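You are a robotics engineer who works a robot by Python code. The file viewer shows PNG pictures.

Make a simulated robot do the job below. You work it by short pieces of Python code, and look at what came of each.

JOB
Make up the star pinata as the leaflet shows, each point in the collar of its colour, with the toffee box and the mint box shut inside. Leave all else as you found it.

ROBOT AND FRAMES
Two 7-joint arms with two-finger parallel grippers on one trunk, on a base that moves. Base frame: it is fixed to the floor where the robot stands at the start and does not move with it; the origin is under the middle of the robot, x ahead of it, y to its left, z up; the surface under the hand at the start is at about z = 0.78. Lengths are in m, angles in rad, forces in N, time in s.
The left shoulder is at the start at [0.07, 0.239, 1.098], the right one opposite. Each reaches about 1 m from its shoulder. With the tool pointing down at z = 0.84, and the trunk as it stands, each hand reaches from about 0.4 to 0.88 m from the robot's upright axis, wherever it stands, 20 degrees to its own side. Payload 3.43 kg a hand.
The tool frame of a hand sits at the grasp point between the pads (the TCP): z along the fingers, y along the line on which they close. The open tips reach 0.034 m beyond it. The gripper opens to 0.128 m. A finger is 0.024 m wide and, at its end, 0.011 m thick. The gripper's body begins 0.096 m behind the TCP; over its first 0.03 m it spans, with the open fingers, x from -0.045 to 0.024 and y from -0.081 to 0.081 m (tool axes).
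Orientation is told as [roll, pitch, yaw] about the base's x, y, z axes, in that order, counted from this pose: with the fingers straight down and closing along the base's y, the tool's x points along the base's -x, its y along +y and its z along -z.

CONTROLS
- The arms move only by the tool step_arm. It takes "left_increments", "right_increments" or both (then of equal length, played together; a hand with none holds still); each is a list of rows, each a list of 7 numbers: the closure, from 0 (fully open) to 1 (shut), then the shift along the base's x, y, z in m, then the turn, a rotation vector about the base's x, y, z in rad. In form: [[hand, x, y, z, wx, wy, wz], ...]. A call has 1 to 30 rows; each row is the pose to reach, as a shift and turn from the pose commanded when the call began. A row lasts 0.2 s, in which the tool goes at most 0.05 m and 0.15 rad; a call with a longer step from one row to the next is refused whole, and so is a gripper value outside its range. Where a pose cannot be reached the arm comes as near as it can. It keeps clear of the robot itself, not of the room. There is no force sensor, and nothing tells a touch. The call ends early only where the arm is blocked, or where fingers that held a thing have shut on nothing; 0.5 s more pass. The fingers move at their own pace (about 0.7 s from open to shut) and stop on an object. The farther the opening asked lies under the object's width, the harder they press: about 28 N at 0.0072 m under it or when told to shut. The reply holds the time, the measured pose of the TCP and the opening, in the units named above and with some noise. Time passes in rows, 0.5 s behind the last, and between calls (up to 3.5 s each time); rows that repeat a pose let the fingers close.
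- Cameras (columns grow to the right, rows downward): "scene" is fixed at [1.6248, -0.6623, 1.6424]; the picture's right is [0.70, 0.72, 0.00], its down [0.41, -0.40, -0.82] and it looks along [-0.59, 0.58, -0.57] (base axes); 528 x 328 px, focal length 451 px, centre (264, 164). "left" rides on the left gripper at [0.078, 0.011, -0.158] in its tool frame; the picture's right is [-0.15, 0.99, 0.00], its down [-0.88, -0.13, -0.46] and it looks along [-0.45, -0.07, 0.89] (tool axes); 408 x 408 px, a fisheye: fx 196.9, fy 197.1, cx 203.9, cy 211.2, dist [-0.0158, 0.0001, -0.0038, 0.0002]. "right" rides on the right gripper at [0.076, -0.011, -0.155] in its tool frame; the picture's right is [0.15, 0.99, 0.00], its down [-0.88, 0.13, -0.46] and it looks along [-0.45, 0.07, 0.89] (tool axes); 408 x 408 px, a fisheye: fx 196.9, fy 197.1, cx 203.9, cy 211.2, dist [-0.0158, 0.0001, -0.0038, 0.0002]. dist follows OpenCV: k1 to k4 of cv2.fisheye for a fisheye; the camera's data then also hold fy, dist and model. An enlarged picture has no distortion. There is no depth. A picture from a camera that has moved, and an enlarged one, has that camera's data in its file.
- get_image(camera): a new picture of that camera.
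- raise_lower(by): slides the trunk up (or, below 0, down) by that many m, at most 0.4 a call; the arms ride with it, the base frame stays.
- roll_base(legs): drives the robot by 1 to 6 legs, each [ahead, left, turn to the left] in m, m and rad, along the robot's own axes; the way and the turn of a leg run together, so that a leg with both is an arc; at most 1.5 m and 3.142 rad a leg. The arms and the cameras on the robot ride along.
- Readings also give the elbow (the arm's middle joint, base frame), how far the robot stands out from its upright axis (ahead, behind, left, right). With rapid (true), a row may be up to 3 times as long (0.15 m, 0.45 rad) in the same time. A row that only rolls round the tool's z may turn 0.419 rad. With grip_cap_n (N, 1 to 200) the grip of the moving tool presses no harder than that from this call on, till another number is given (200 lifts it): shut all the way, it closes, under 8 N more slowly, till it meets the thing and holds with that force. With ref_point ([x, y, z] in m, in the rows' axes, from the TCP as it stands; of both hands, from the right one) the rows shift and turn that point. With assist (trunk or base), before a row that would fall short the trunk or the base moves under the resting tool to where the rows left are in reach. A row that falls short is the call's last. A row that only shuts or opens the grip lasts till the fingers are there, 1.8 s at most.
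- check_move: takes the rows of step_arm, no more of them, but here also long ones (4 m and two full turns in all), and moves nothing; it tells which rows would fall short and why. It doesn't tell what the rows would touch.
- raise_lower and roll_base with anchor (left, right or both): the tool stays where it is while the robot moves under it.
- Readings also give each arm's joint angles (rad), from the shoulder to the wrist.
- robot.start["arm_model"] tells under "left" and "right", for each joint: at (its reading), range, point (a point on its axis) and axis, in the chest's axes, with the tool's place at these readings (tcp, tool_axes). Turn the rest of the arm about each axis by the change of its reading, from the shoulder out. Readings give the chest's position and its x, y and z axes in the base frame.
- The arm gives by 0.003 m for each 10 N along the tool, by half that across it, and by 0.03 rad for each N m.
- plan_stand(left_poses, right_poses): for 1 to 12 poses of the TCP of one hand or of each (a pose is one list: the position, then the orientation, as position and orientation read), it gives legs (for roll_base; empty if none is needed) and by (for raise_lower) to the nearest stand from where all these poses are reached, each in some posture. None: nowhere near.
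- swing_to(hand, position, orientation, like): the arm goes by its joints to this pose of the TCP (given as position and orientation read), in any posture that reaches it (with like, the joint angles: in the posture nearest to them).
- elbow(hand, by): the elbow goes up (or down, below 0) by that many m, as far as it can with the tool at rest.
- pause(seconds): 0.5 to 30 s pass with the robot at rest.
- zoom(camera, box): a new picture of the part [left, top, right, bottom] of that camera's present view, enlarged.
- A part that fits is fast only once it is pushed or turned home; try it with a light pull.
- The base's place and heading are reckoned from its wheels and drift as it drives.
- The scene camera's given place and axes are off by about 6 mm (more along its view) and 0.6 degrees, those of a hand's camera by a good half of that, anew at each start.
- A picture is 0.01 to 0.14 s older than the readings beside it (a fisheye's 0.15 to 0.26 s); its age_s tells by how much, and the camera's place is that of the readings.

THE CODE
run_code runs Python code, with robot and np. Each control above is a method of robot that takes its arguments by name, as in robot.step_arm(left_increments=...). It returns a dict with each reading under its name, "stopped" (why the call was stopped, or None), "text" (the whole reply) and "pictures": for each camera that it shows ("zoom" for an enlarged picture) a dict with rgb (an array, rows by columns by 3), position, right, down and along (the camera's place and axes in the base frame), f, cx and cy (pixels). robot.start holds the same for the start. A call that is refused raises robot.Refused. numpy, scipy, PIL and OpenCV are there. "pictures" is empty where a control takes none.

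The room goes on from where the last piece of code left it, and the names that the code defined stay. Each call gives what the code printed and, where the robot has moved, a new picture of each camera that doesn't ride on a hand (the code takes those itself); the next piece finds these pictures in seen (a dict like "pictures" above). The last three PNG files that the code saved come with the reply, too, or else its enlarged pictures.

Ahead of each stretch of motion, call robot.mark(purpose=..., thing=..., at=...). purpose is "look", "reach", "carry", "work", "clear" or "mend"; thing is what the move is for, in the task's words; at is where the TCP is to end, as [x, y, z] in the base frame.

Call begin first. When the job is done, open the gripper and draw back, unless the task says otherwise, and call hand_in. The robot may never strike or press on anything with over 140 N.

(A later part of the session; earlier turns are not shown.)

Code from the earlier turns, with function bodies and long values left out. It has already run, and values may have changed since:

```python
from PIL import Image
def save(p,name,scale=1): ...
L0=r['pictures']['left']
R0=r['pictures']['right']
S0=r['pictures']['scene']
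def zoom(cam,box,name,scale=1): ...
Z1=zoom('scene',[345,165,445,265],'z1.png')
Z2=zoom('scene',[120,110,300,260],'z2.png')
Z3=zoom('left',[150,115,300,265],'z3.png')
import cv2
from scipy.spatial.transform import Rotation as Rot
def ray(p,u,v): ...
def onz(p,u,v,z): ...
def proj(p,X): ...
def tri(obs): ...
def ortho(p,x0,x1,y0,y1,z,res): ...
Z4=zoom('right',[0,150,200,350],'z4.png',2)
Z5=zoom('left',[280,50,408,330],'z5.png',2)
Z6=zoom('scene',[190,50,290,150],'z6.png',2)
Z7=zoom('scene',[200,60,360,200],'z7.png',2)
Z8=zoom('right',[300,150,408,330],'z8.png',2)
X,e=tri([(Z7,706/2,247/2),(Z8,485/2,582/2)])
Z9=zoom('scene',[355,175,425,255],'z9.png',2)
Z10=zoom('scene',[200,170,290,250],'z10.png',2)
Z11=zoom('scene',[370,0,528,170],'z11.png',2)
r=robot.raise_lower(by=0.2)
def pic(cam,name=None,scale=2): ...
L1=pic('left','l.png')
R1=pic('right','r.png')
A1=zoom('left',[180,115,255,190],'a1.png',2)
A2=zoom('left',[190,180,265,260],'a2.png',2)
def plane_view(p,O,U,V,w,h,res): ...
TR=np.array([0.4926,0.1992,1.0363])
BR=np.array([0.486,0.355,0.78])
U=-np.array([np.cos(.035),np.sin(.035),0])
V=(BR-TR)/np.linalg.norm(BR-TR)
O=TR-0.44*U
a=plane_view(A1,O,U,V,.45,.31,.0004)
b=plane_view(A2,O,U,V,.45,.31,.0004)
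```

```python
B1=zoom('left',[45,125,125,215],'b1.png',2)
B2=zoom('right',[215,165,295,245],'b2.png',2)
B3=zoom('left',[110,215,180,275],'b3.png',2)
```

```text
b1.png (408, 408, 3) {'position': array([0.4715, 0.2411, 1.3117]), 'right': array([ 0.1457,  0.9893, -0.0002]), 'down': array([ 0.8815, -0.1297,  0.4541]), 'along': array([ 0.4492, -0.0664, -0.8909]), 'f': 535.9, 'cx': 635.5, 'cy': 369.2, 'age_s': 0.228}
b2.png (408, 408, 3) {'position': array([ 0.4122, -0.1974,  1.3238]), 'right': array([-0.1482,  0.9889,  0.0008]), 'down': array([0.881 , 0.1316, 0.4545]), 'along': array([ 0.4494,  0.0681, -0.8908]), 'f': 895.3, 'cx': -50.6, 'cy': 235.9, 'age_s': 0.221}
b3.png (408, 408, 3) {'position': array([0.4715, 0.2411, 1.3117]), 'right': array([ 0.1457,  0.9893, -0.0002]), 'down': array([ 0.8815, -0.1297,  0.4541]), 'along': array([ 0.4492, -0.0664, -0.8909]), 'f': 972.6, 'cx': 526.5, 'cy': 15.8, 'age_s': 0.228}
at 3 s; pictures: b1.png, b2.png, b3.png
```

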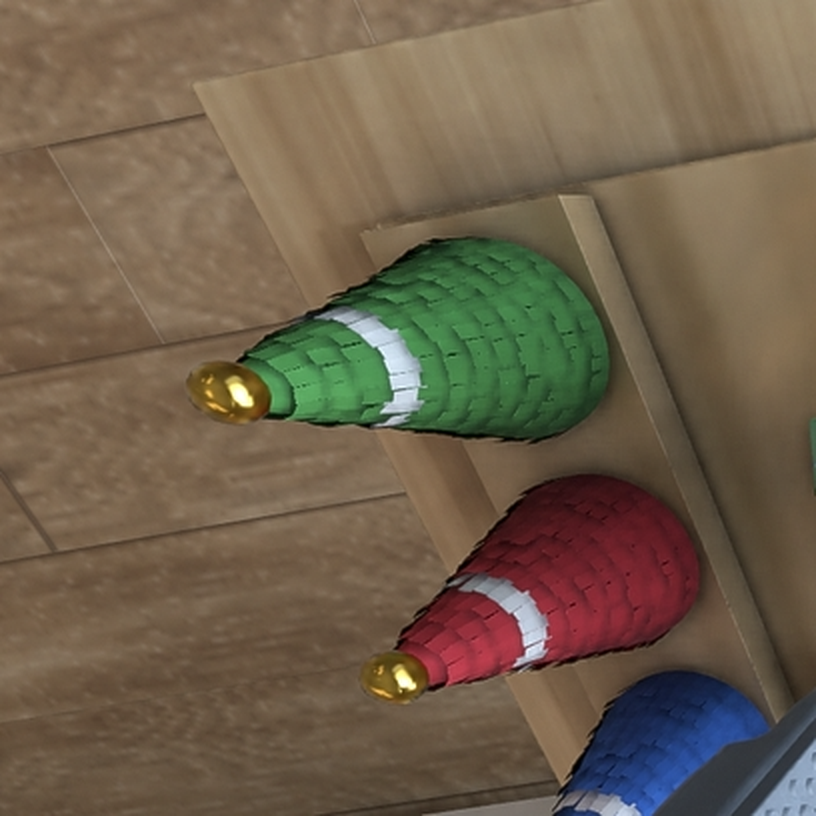

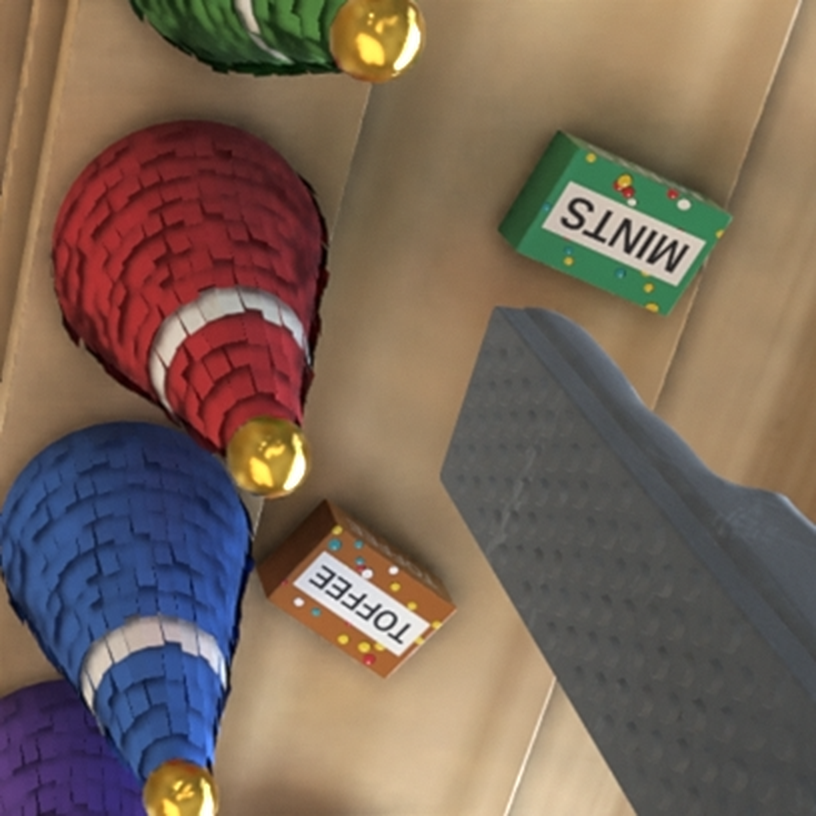

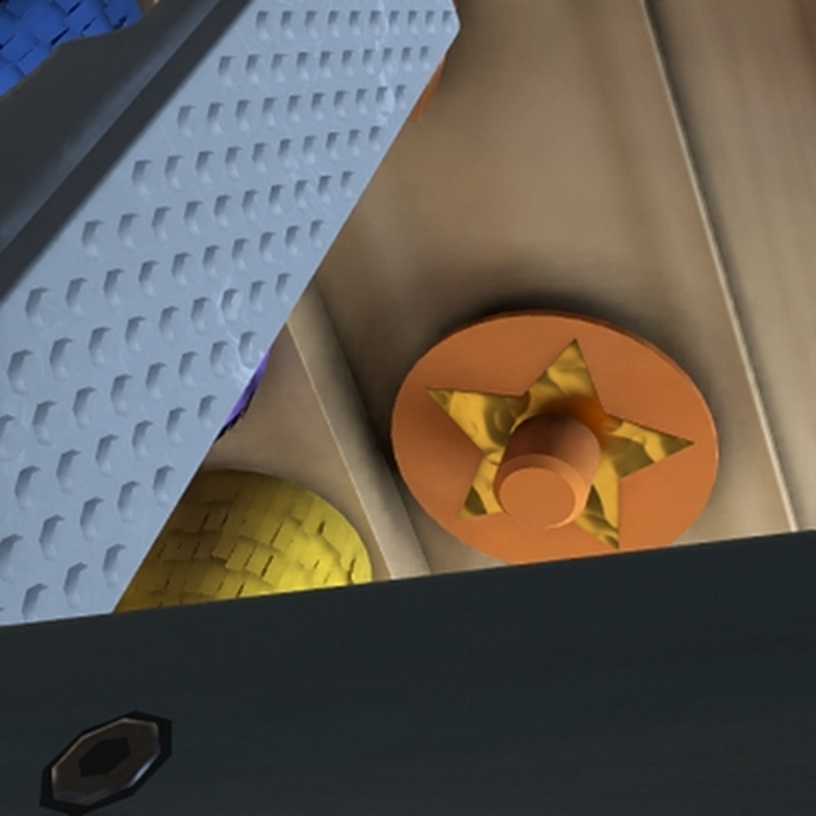

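```python
B4=zoom('left',[90,100,170,180],'b4.png',2)
B5=zoom('right',[200,95,310,205],'b5.png',2)
B6=zoom('scene',[120,115,220,180],'b6.png',2)
```

```text
b4.png (408, 408, 3) {'position': array([0.4715, 0.2411, 1.3117]), 'right': array([ 0.1457,  0.9893, -0.0002]), 'down': array([ 0.8815, -0.1297,  0.4541]), 'along': array([ 0.4492, -0.0664, -0.8909]), 'f': 694.2, 'cx': 529.7, 'cy': 518.3, 'age_s': 0.228}
b5.png (408, 408, 3) {'position': array([ 0.4122, -0.1974,  1.3238]), 'right': array([-0.1482,  0.9889,  0.0008]), 'down': array([0.881 , 0.1316, 0.4545]), 'along': array([ 0.4494,  0.0681, -0.8908]), 'f': 551.0, 'cx': 15.7, 'cy': 425.2, 'age_s': 0.221}
b6.png (328, 528, 3) {'position': array([ 1.6248, -0.6623,  1.6424]), 'right': array([0.6986, 0.7155, 0.    ]), 'down': array([ 0.4056, -0.396 , -0.8238]), 'along': array([-0.5894,  0.5755, -0.5669]), 'f': 2273.7, 'cx': 738.3, 'cy': 247.3, 'age_s': 0.102}
at 3 s; pictures: b4.png, b5.png, b6.png
```

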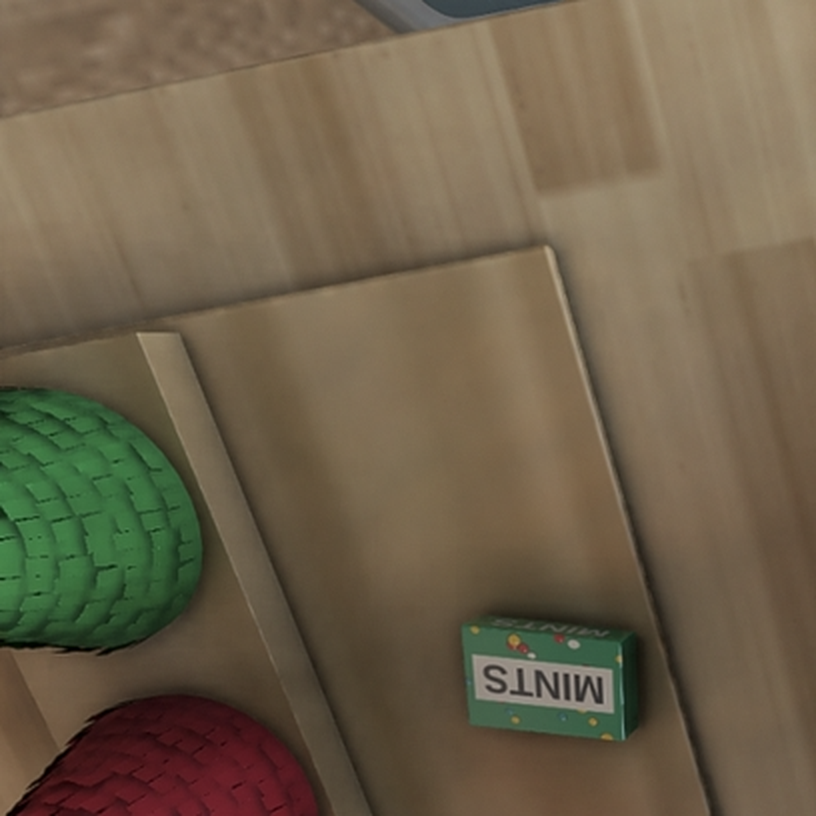

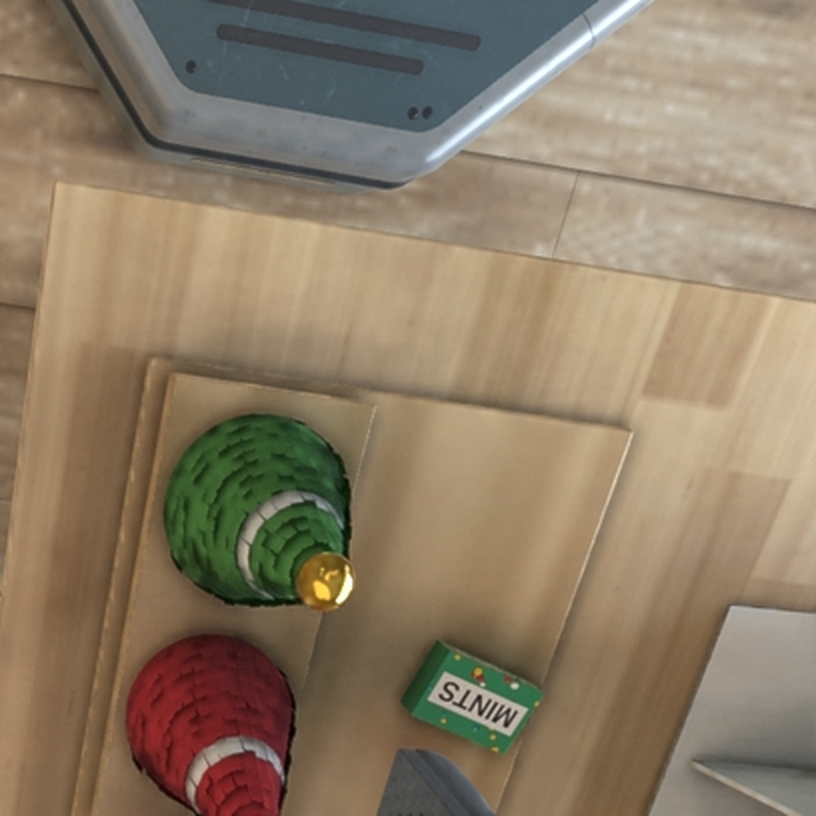

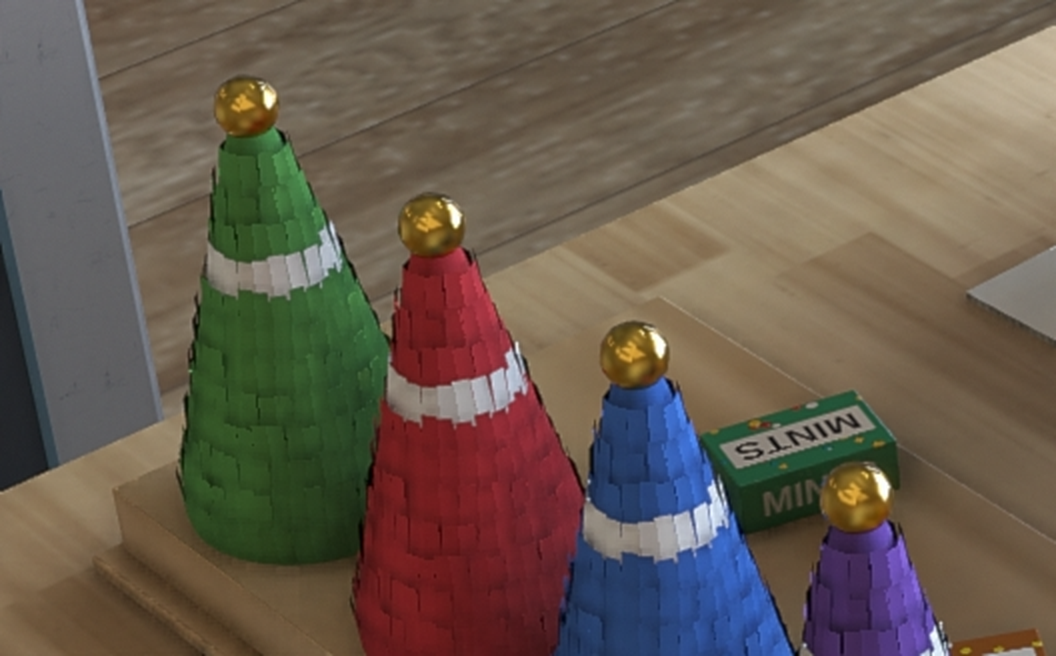

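```python
from scipy.optimize import least_squares
for p in (L0,L1,Z3,Z5,A1,A2,B1,B3,B4): p['cam']='left';p['stand']=0
for p in (R0,R1,Z4,Z8,B2,B5): p['cam']='right';p['stand']=0
for p in (S0,Z1,Z2,Z6,Z7,Z9,Z10,Z11,B6): p['cam']='scene';p['stand']=0
OBS={}
def ob(name,*l,s=2):
    for p,u,v in l: OBS.setdefault(name,[]).append((p,u/s,v/s))
ob('green',(B1,228,392),(B2,378,36),(B5,326,582),(B6,247,106),(Z8,322,168))
ob('red',(B1,394,678),(B2,268,457),(B6,432,225))
ob('blue',(B2,181,797),(B6,635,354))
ob('tab_nr',(B1,194,85),(B5,54,181),(Z2,60,262))
ob('tray_nl',(B4,545,246),(B5,630,430),(B6,660,297))
ob('rack_nl',(B1,559,195),(B4,137,333),(B5,375,406))
ob('rack_nr',(B1,361,233),(B5,173,374),(B6,114,490))
ob('m_nr',(B4,461,625),(B2,579,146),(B5,451,650),(B6,703,433))
ob('m_nl',(B4,621,641),(B2,733,217),(B6,853,391))
ob('m_fl',(B4,625,740),(B2,667,315),(B6,895,440))
ob('m_fr',(B4,470,724),(B2,516,249))
ob('ea_foot',(B5,729,605),(B6,966,292),(Z8,452,147),(Z3,56,182))
ob('knob',(B3,536,496),(Z10,587,218))
ob('st1',(B3,576,339),(Z10,547,194));ob('st2',(B3,694,442),(Z10,687,217));ob('st3',(B3,620,548),(Z10,696,313));ob('st4',(B3,463,517),(Z10,552,348))
ob('ea_br',(A1,709,54),(Z3,633,58),(Z8,590,160))
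CAL={'left':np.zeros(6),'right':np.zeros(6),'scene':np.zeros(6)}
STD={0:np.zeros(3)}
def fix(p,CAL=None,STD=None):
    CAL=CAL or globals()['CAL']; STD=STD or globals()['STD']
    c=CAL[p['cam']];M=np.stack([p['right'],p['down'],p['along']],1)
    if '_M' not in p:
        u,_,vt=np.linalg.svd(M); p['_M']=u@vt
    M=p['_M']
    pos=p['position']+M@c[:3];M2=M@Rot.from_rotvec(c[3:]).as_matrix()
    s=STD[p['stand']];Rz=Rot.from_rotvec([0,0,s[2]]).as_matrix();c0=np.array([.9,.2,0])
    pos=Rz@(pos-c0)+c0+np.array([s[0],s[1],0]);M2=Rz@M2
    q=dict(p);q.update(position=pos,right=M2[:,0],down=M2[:,1],along=M2[:,2]);return q
def bundle(ref=0,extra=None,verbose=True):
    global CAL,STD,PTS
    names=[n for n in OBS if len(OBS[n])>1]; st=[s for s in STD if s!=ref]
    pics={id(p):p for n in names for p,_,_ in OBS[n]}
    x0=np.concatenate([CAL[c] for c in('left','right','scene')]+[STD[s] for s in st]+[tri([(fix(p),u,v) for p,u,v in OBS[n]])[0] for n in names])
    def un(x):
        C={c:x[6*i:6*i+6] for i,c in enumerate(('left','right','scene'))};S={s:x[18+3*i:21+3*i] for i,s in enumerate(st)};S[ref]=np.zeros(3)
        k=18+3*len(st);return C,S,{n:x[k+3*i:k+3*i+3] for i,n in enumerate(names)}
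    def res(x):
        C,S,P=un(x);F={k:fix(p,C,S) for k,p in pics.items()};r=[]
        for n in names:
            for p,u,v in OBS[n]: r.append((proj(F[id(p)],P[n])-[u,v])/np.hypot(.6,p['f']*(.0003 if p['cam']=='scene' else .0015)))
        for c in C: r.append(C[c]/(np.array([.005,.005,.009,.008,.008,.008]) if c=='scene' else np.array([.003,.003,.004,.005,.005,.005])))
        for s in st: r.append(S[s]/.05)
        if extra: r+=extra(C,S,P)
        return np.concatenate(r)
    o=least_squares(res,x0,loss='soft_l1',x_scale=.01);CAL,STD,PTS=un(o.x)
    if verbose:
        print(CAL,STD)
        for n in names: print(n,PTS[n],[round(float(np.linalg.norm(proj(fix(p),PTS[n])-[u,v])),1) for p,u,v in OBS[n]])
bundle()
AM=robot.start['arm_model']
def fk(h,q):
    m=AM[h];R=np.eye(3);t=np.zeros(3);pts=[]
    for i in range(7):
        a=np.array(m['axis'][i]);a/=np.linalg.norm(a);p=np.array(m['point'][i]);pts.append(R@p+t)
        Ri=Rot.from_rotvec(a*(q[i]-m['at'][i])).as_matrix();t=R@(p-Ri@p)+t;R=R@Ri
    return R@np.array(m['tcp'])+t,R@np.array(m['tool_axes']).T,np.array(pts)
P=np.array(AM['right']['point']);print(np.linalg.norm(P[3]-P[1]),np.linalg.norm(P[5]-P[3]))
print(fk('right',[1.57,0,0,0.035,0,0,0]))
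print(robot.check_move(right_increments=[[0,0.05,0,0,0,0,0]])['text'])
```

```text
{'left': array([0.0075, 0.0006, 0.0086, 0.004 , 0.0048, 0.0039]), 'right': array([-0.0031, -0.0017, -0.004 , -0.0006, -0.0001, -0.0021]), 'scene': array([-0.0006, -0.0021, -0.004 , -0.0022, -0.0041, -0.0045])} {0: array([0., 0., 0.])}
green [ 0.4833 -0.0877  0.9466] [0.7, 1.5, 0.7, 0.4, 1.2]
red [ 0.584  -0.0863  0.947 ] [0.1, 0.6, 0.3]
blue [ 0.6842 -0.0847  0.9477] [0.3, 0.1]
tab_nr [ 0.3675 -0.197   0.7691] [1.2, 0.6, 1.2]
tray_nl [0.4263 0.0866 0.7749] [0.6, 0.3, 0.6]
rack_nl [ 0.4329 -0.0432  0.801 ] [0.1, 0.0, 0.1]
rack_nr [ 0.4339 -0.1333  0.7994] [0.1, 1.3, 0.5]
m_nr [0.5366 0.0277 0.7968] [1.1, 1.0, 0.5, 0.9]
m_nl [0.5506 0.0811 0.7963] [0.3, 1.3, 0.7]
m_fl [0.585  0.0723 0.7969] [0.9, 0.6, 0.6]
m_fr [0.5711 0.0184 0.797 ] [0.3, 0.4]
ea_foot [0.4979 0.1702 0.7729] [0.5, 0.3, 0.6, 0.4]
knob [0.8603 0.0278 0.817 ] [1.0, 0.3]
st1 [0.8182 0.0464 0.7937] [0.1, 0.0]
st2 [0.8641 0.0742 0.7939] [0.2, 0.1]
st3 [0.9049 0.0391 0.7934] [0.6, 0.2]
st4 [ 0.8833 -0.0103  0.7932] [0.5, 0.1]
ea_br [0.4889 0.3664 0.7674] [1.3, 0.5, 0.8]
0.4296993600181411 0.33823344009722045
(array([ 1.0673, -0.2396,  0.024 ]), array([[ 0.0383,  0.0001,  0.9993],
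       [ 0.0001,  1.    , -0.0002],
       [-0.9993,  0.0001,  0.0383]]), array([[ 0.0655, -0.1634,  0.0006],
       [ 0.0655, -0.2395,  0.0006],
       [ 0.194 , -0.2396,  0.001 ],
       [ 0.4939, -0.2395,  0.0347],
       [ 0.6028, -0.2396,  0.0062],
       [ 0.8315, -0.2395,  0.015 ],
       [ 0.8865, -0.2395,  0.0171]]))
every row is in reach
at 3 s; pictures: scene
```

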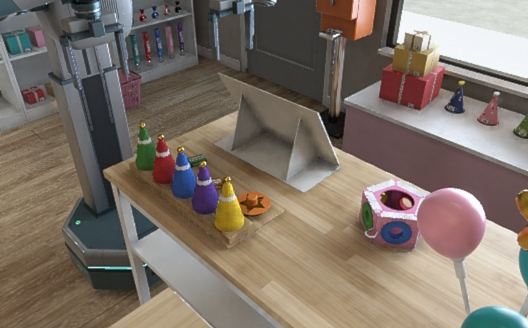

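```python
STAND=0
def zoom(cam,box,name=None,scale=2):
    r=robot.zoom(camera=cam,box=[float(b) for b in box]); p=r['pictures']['zoom']; p['cam']=cam;p['stand']=STAND
    if name: save(p,name,scale)
    return p
def pic(cam,name=None,scale=2):
    r=robot.get_image(camera=cam); p=r['pictures'][cam]; p['cam']=cam;p['stand']=STAND
    if name: save(p,name,scale)
    return p
ST=r
R_DOWN=np.diag([-1.,1,-1])
def ori2R(o): return Rot.from_euler('xyz',o).as_matrix()@R_DOWN
def R2ori(R): return Rot.from_matrix(R@R_DOWN).as_euler('xyz')
FL1=zoom('left',[105,180,173,248]);FL2=zoom('left',[245,160,313,228])
FR1=zoom('right',[105,160,173,228]);FR2=zoom('right',[245,180,313,248])
def draw(p,pts,name=None,s=2,cal=True,col=(255,0,0),rad=2,im=None):
    if im is None: im=np.array(Image.fromarray(np.asarray(p['rgb']).astype(np.uint8)).resize((int(p['rgb'].shape[1]*s),int(p['rgb'].shape[0]*s)),Image.LANCZOS))
    for uv in proj(fix(p) if cal else p,np.array(pts).reshape(-1,3)):
        if np.all(np.abs(uv)<5000): cv2.circle(im,(int(round((uv[0]*s-.5)*16)),int(round((uv[1]*s-.5)*16))),int(rad*16),col,-1,cv2.LINE_AA,4)
    if name: Image.fromarray(im).save(name)
    return im
def tips(h,st):
    R=ori2R(st[h+'_orientation']);w=st[h+'_grip_width']/2
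    return [np.array(st[h+'_position'])+R@np.array([x,y,.034]) for x in(-.012,.012) for y in(-w,w)]
Image.fromarray(np.hstack([draw(p,tips('left',ST),cal=False,im=draw(p,tips('left',ST),col=(0,255,0))) for p in (FL1,FL2)])).save('f1.png')
Image.fromarray(np.hstack([draw(p,tips('right',ST),cal=False,im=draw(p,tips('right',ST),col=(0,255,0))) for p in (FR1,FR2)])).save('f2.png')
B7=zoom('scene',[195,175,265,235],'b7.png',3)
```

```text
at 3 s; pictures: f1.png, f2.png, b7.png
```

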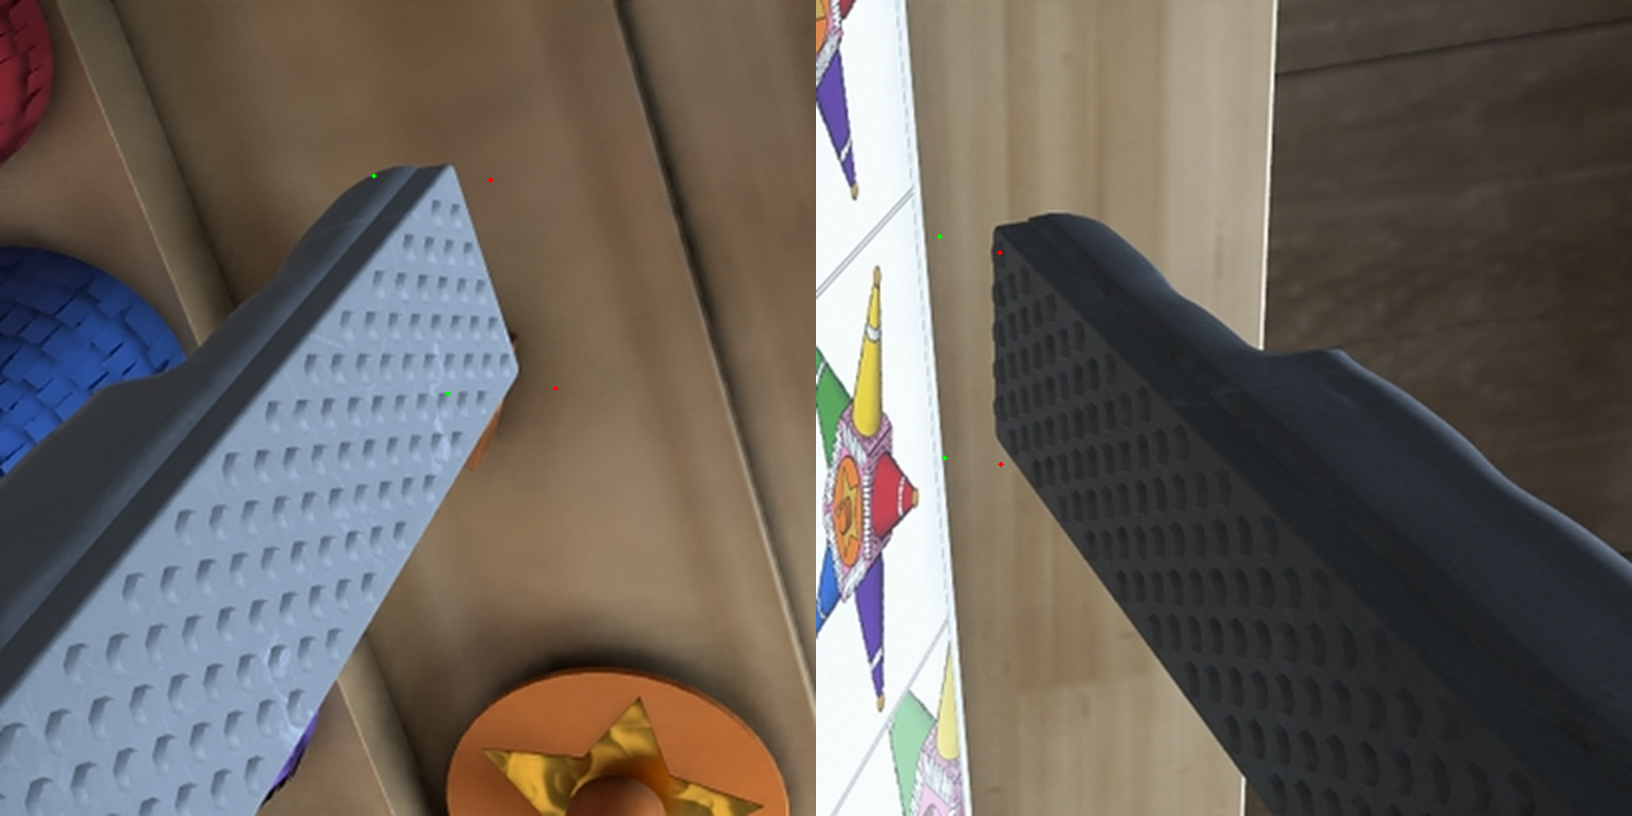

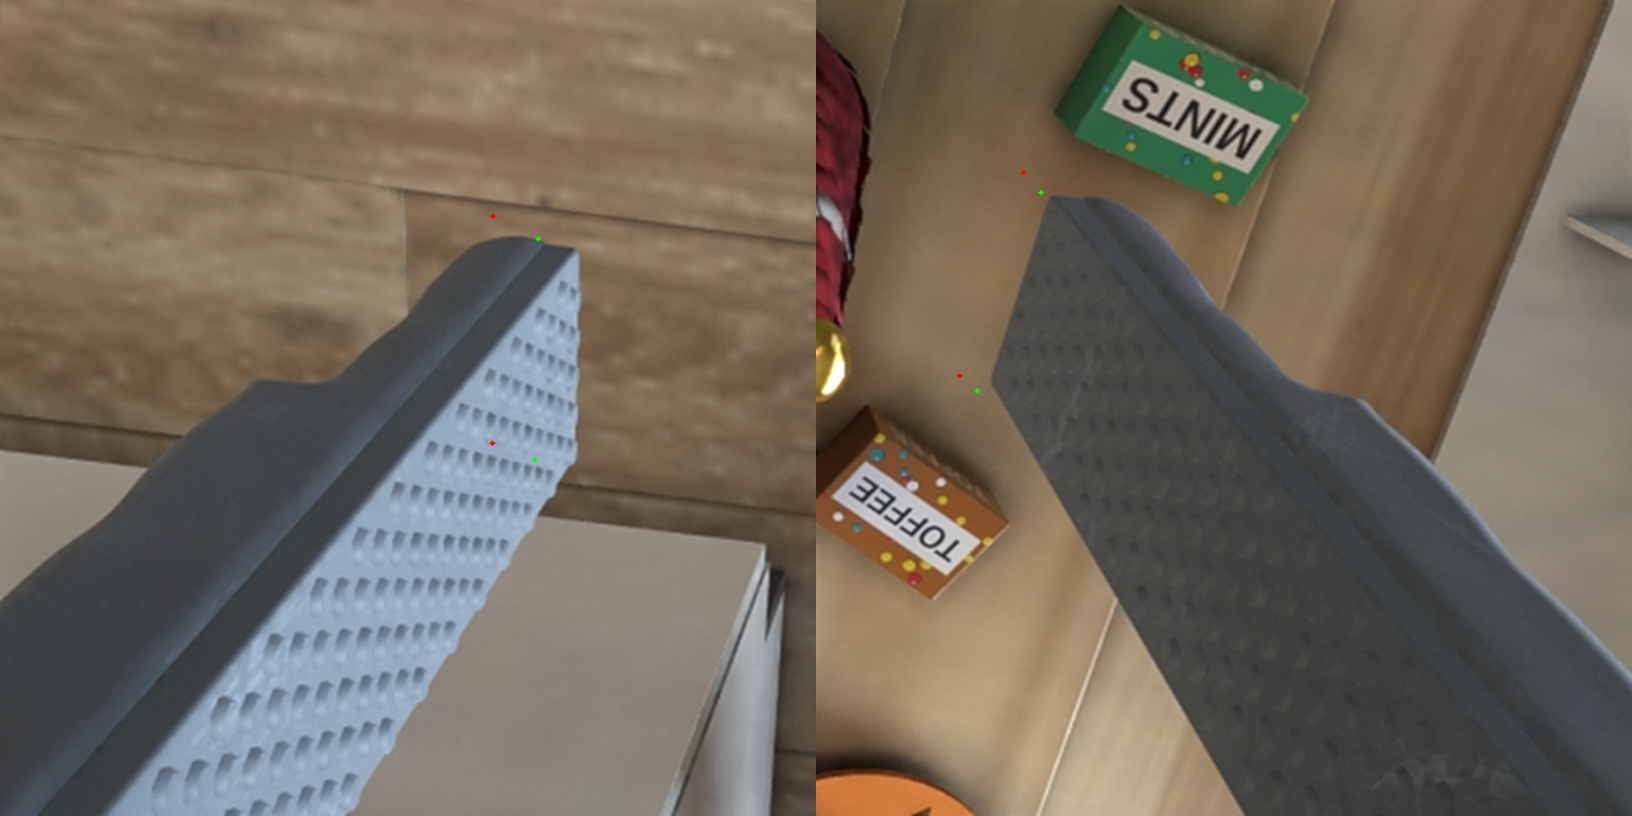

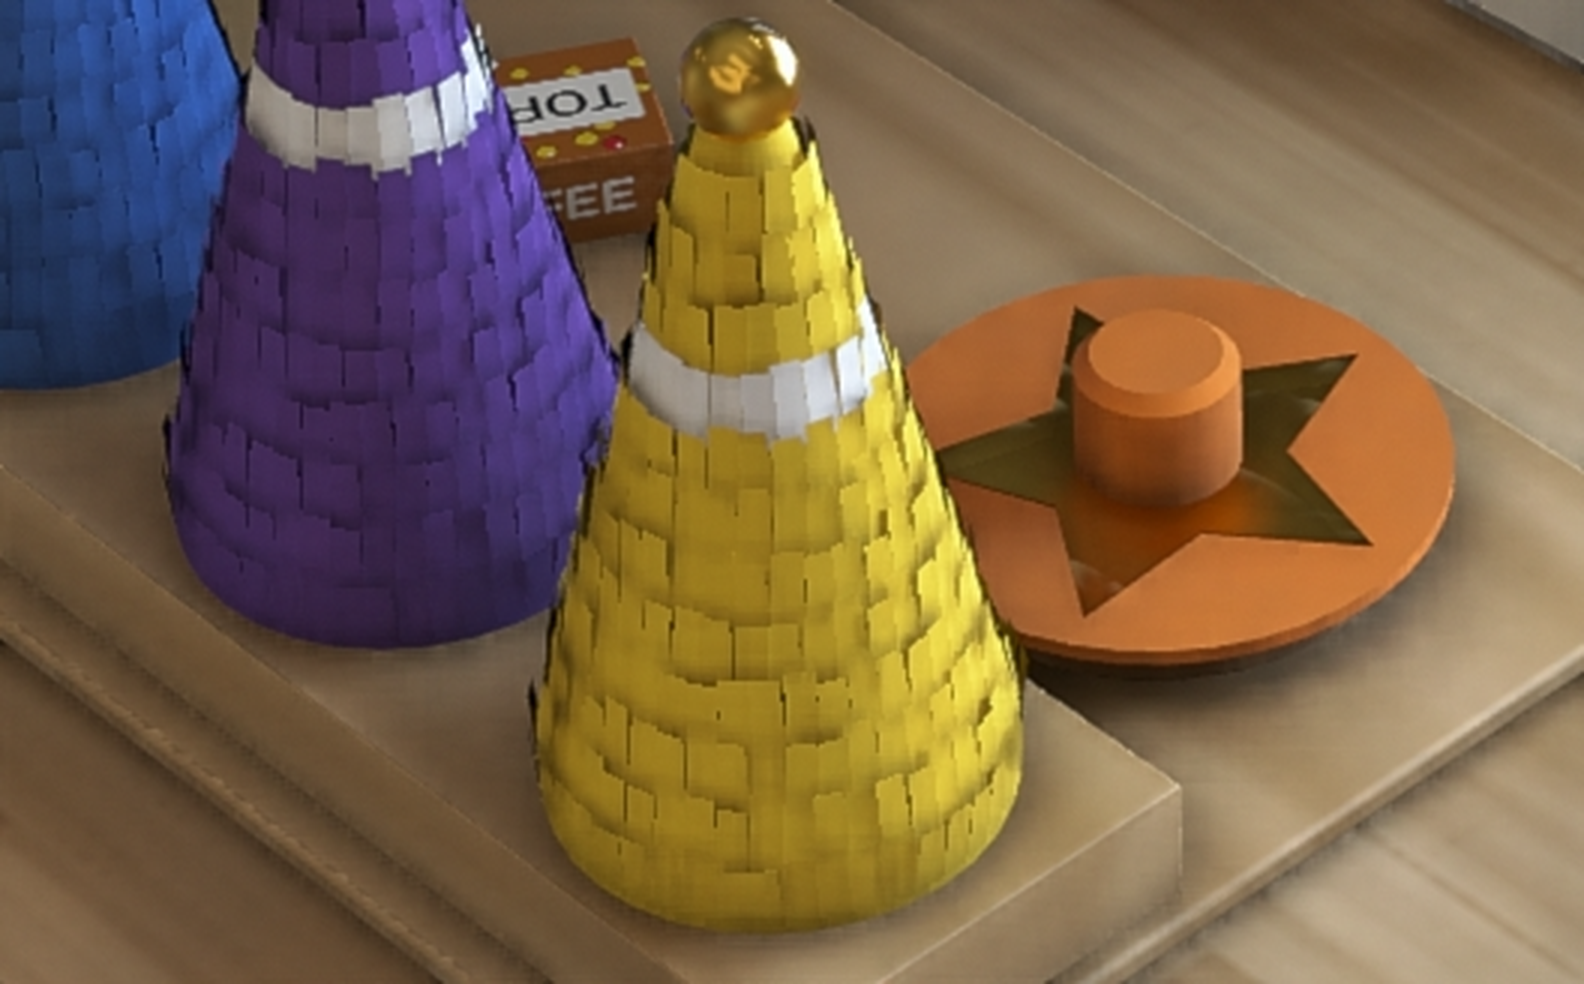

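```python
FOBS=[('left',FL1,1,-1,451,165),('left',FL1,-1,-1,519,372),('left',FL2,1,1,180,226),('left',FL2,-1,1,182,438),
('right',FR1,1,-1,578,249),('right',FR1,-1,-1,576,460),('right',FR2,1,1,236,196),('right',FR2,-1,1,176,383)]
ST0=dict(ST)
KNOWN=[]
for h,p,sx,sy,u,v in FOBS:
    R=ori2R(ST0[h+'_orientation']);KNOWN.append((p,np.array(ST0[h+'_position'])+R@np.array([sx*.0117,sy*ST0[h+'_grip_width']/2,.034]),u/2,v/2,3.))
def extra(C,S,P):
    S0_={k:np.zeros(3) for k in S}
    return [(proj(fix(p,C,S0_),X)-[u,v])/s for p,X,u,v,s in KNOWN]
ob('st1',(FL1,640,697));ob('st2',(FL1,765,805))
ob('st1',(B7,1077,305),s=3);ob('st2',(B7,1358,353),s=3);ob('st3',(B7,1373,545),s=3);ob('st4',(B7,1086,617),s=3);ob('knob',(B7,1156,351),s=3)
ob('t_nl',(B7,632,38),s=3);ob('t_nl',(B2,458,606));ob('t_fl',(B7,672,143),s=3);ob('t_fl',(B2,386,679))
bundle(extra=extra)
for p,X,u,v,s in KNOWN: print(proj(fix(p),X)-[u,v])
print(robot.get_image(camera='left').keys())
print(FL1['position'],FL2['position'],L1['position'])
zb=PTS['red'][2]
Y=onz(fix(B7),741/3,77/3,zb);print('yellow',Y,'purple',onz(fix(B6),857/2,497/2,zb))
print('rack top',onz(fix(B7),1178/3,785/3,PTS['rack_nl'][2]))
def circ(c,n,r,k=60):
    n=np.array(n,float);n/=np.linalg.norm(n);a=np.cross(n,[0,0,1.]) if abs(n[2])<.9 else np.cross(n,[1.,0,0]);a/=np.linalg.norm(a);b=np.cross(n,a)
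    t=np.linspace(0,2*np.pi,k,endpoint=False);return np.array(c)+r*(np.outer(np.cos(t),a)+np.outer(np.sin(t),b))
zr=PTS['rack_nl'][2]
im=draw(B7,np.vstack([circ([Y[0],Y[1],zr+h],[0,0,1],r) for h,r in [(0,.041),(.02,.041),(.135,.01)]]),'c.png',s=3)
```

```text
{'left': array([0.001 , 0.0026, 0.0057, 0.0048, 0.0048, 0.0054]), 'right': array([-0.0053, -0.0014, -0.0085, -0.0004, -0.0032, -0.0011]), 'scene': array([-0.0054, -0.0045, -0.0017, -0.0018, -0.0048, -0.0023])} {0: array([0., 0., 0.])}
green [ 0.482  -0.0917  0.952 ] [0.9, 1.6, 0.8, 0.5, 1.2]
red [ 0.5823 -0.0905  0.9523] [0.2, 0.8, 0.3]
blue [ 0.6823 -0.089   0.9528] [0.3, 0.1]
tab_nr [ 0.3664 -0.2007  0.7751] [1.4, 0.6, 1.5]
tray_nl [0.4255 0.0814 0.7812] [0.5, 0.3, 0.5]
rack_nl [ 0.4319 -0.0476  0.8071] [0.1, 0.1, 0.0]
rack_nr [ 0.4327 -0.1372  0.8055] [0.3, 1.4, 0.4]
m_nr [0.5352 0.0227 0.8028] [1.0, 1.0, 0.5, 0.9]
m_nl [0.5492 0.0758 0.8022] [0.3, 1.3, 0.7]
m_fl [0.5835 0.067  0.8028] [0.8, 0.5, 0.6]
m_fr [0.5695 0.0134 0.8029] [0.3, 0.3]
ea_foot [0.4969 0.1645 0.779 ] [0.6, 0.5, 0.6, 0.6]
knob [0.8573 0.0228 0.8227] [1.7, 0.4, 0.5]
st1 [0.8155 0.0411 0.7994] [0.6, 0.2, 0.1, 0.3]
st2 [0.8614 0.0688 0.7993] [0.8, 0.3, 0.7, 0.3]
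st3 [0.9018 0.0336 0.7988] [0.8, 0.3, 0.1]
st4 [ 0.8804 -0.0155  0.7986] [0.3, 0.4, 0.4]
ea_br [0.4882 0.36   0.7719] [1.2, 0.4, 0.9]
t_nl [0.6975 0.0328 0.8025] [0.1, 0.4]
t_fl [0.7297 0.0161 0.8035] [0.1, 0.3]
[ 0.1323 -0.5993]
[-0.1784  0.9179]
[-0.6032 -0.1103]
[-0.4574  0.6313]
[ 0.586  -0.5704]
[-0.7784 -0.6665]
[ 0.739  -0.1473]
[0.1613 1.1176]
dict_keys(['stopped', 'text', 'taken', 'pictures'])
[0.4715 0.2411 1.3117] [0.4715 0.2411 1.3117] [0.4715 0.2411 1.3117]
yellow [ 0.8811 -0.0853  0.9523] purple [ 0.7815 -0.0873  0.9523]
rack top [ 0.9306 -0.0402  0.8071]
at 3 s; pictures: c.png
```

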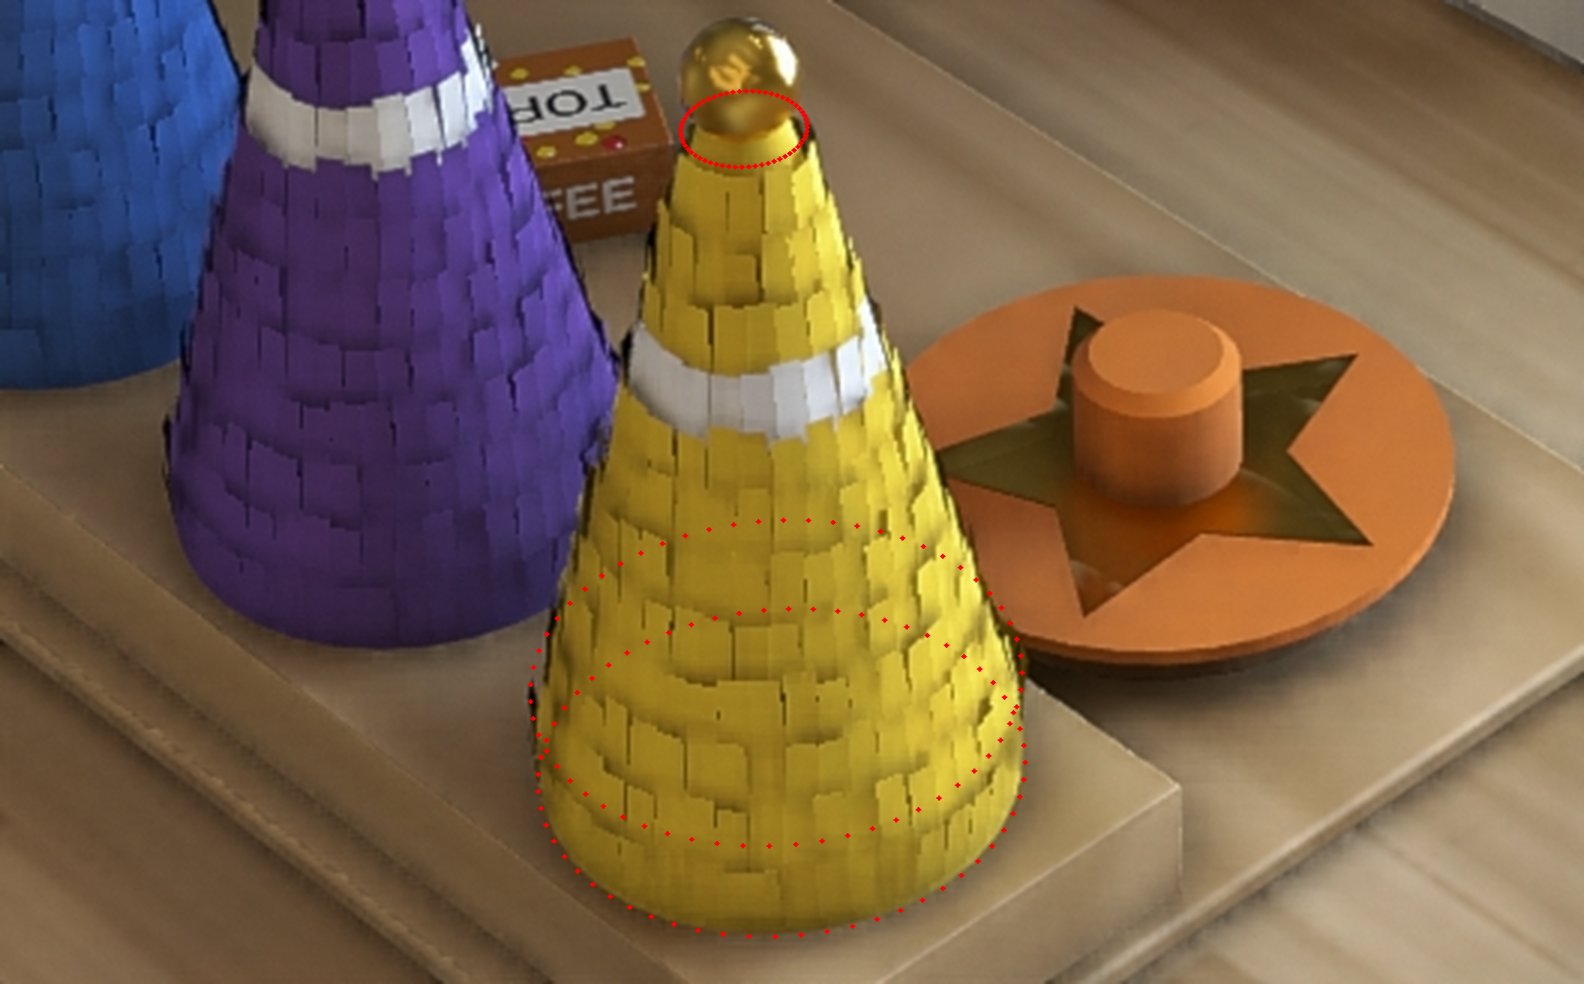

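```python
def u2(a): return np.array([np.cos(a),np.sin(a),0.])
EZ=np.array([0,0,1.]);D=np.pi/180
def onplane(p,u,v,c,n):
    o,d=ray(p,u,v);return o+d*((c-o)@n)/(d@n)
F=fix(Z9)
def bres(x):
    cx,cy,th,Rr,H,rh,hc,rc,rhole,ac=x;z0=.775;c=np.array([cx,cy,z0]);r=[]
    for k,h,u,v in [(-36,H,424,336),(-108,H,310,124),(180,H,567,37),(-36,0,385,568),(36,0,731,601),(-108,0,277,362)]:
        r+=list((proj(F,c+Rr*u2(th+k*D)+h*EZ)*2-[u,v])/(1 if h else 3))
    for u,v in [(442,190),(732,228),(570,118),(615,293),(480,254),(690,160)]:
        r.append((np.linalg.norm(onplane(F,u/2,v/2,c+H*EZ,EZ)-c-H*EZ)-rh)*2500)
    for k,rr,l in [(0,rc,[(450,470),(712,475),(585,380),(575,571)]),(0,rhole,[(515,472),(646,476),(583,426),(578,522)]),(-72,rc,[(297,290),(389,400),(325,224)])]:
        n=u2(th+k*D);cc=c+ac*n+hc*EZ
        for u,v in l: r.append((np.linalg.norm(onplane(F,u/2,v/2,cc,n)-cc)-rr)*2500)
    return r
o=least_squares(bres,[1.2,.25,-52*D,.095,.1,.045,.05,.04,.02,.08],loss='soft_l1');print(o.x,o.x[2]/D,np.round(o.fun,1))
cx,cy,th,Rr,H,rh,hc,rc,rhole,ac=o.x;c=np.array([cx,cy,.775])
pts=[circ(c+H*EZ,EZ,rh)]+[circ(c+ac*u2(th+k*72*D)+hc*EZ,u2(th+k*72*D),r_,30) for k in range(5) for r_ in((rc,rhole) if k in(0,4) else (rhole,))]+[[c+Rr*u2(th+(36+72*k)*D)+h*EZ] for k in range(5) for h in (0,H)]
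im=draw(Z9,np.vstack(pts),'c.png',s=3,col=(0,255,255))
```

```text
[ 1.1889  0.2498 -0.9217  0.0931  0.1009  0.0463  0.0503  0.0409  0.0203
  0.0769] -52.80805983140702 [ 4.   0.3  0.   0.8 -4.7 -0.5 -0.2 -0.1 -1.7  1.  -0.8 -4.1 -0.1  0.5
 -0.9 -2.6  4.2  0.2 -1.1 -1.3 -0.2  1.5 -0.2 -0.   3.2 -1.3  3.3  1.2
 -1.3]
at 3 s; pictures: c.png
```

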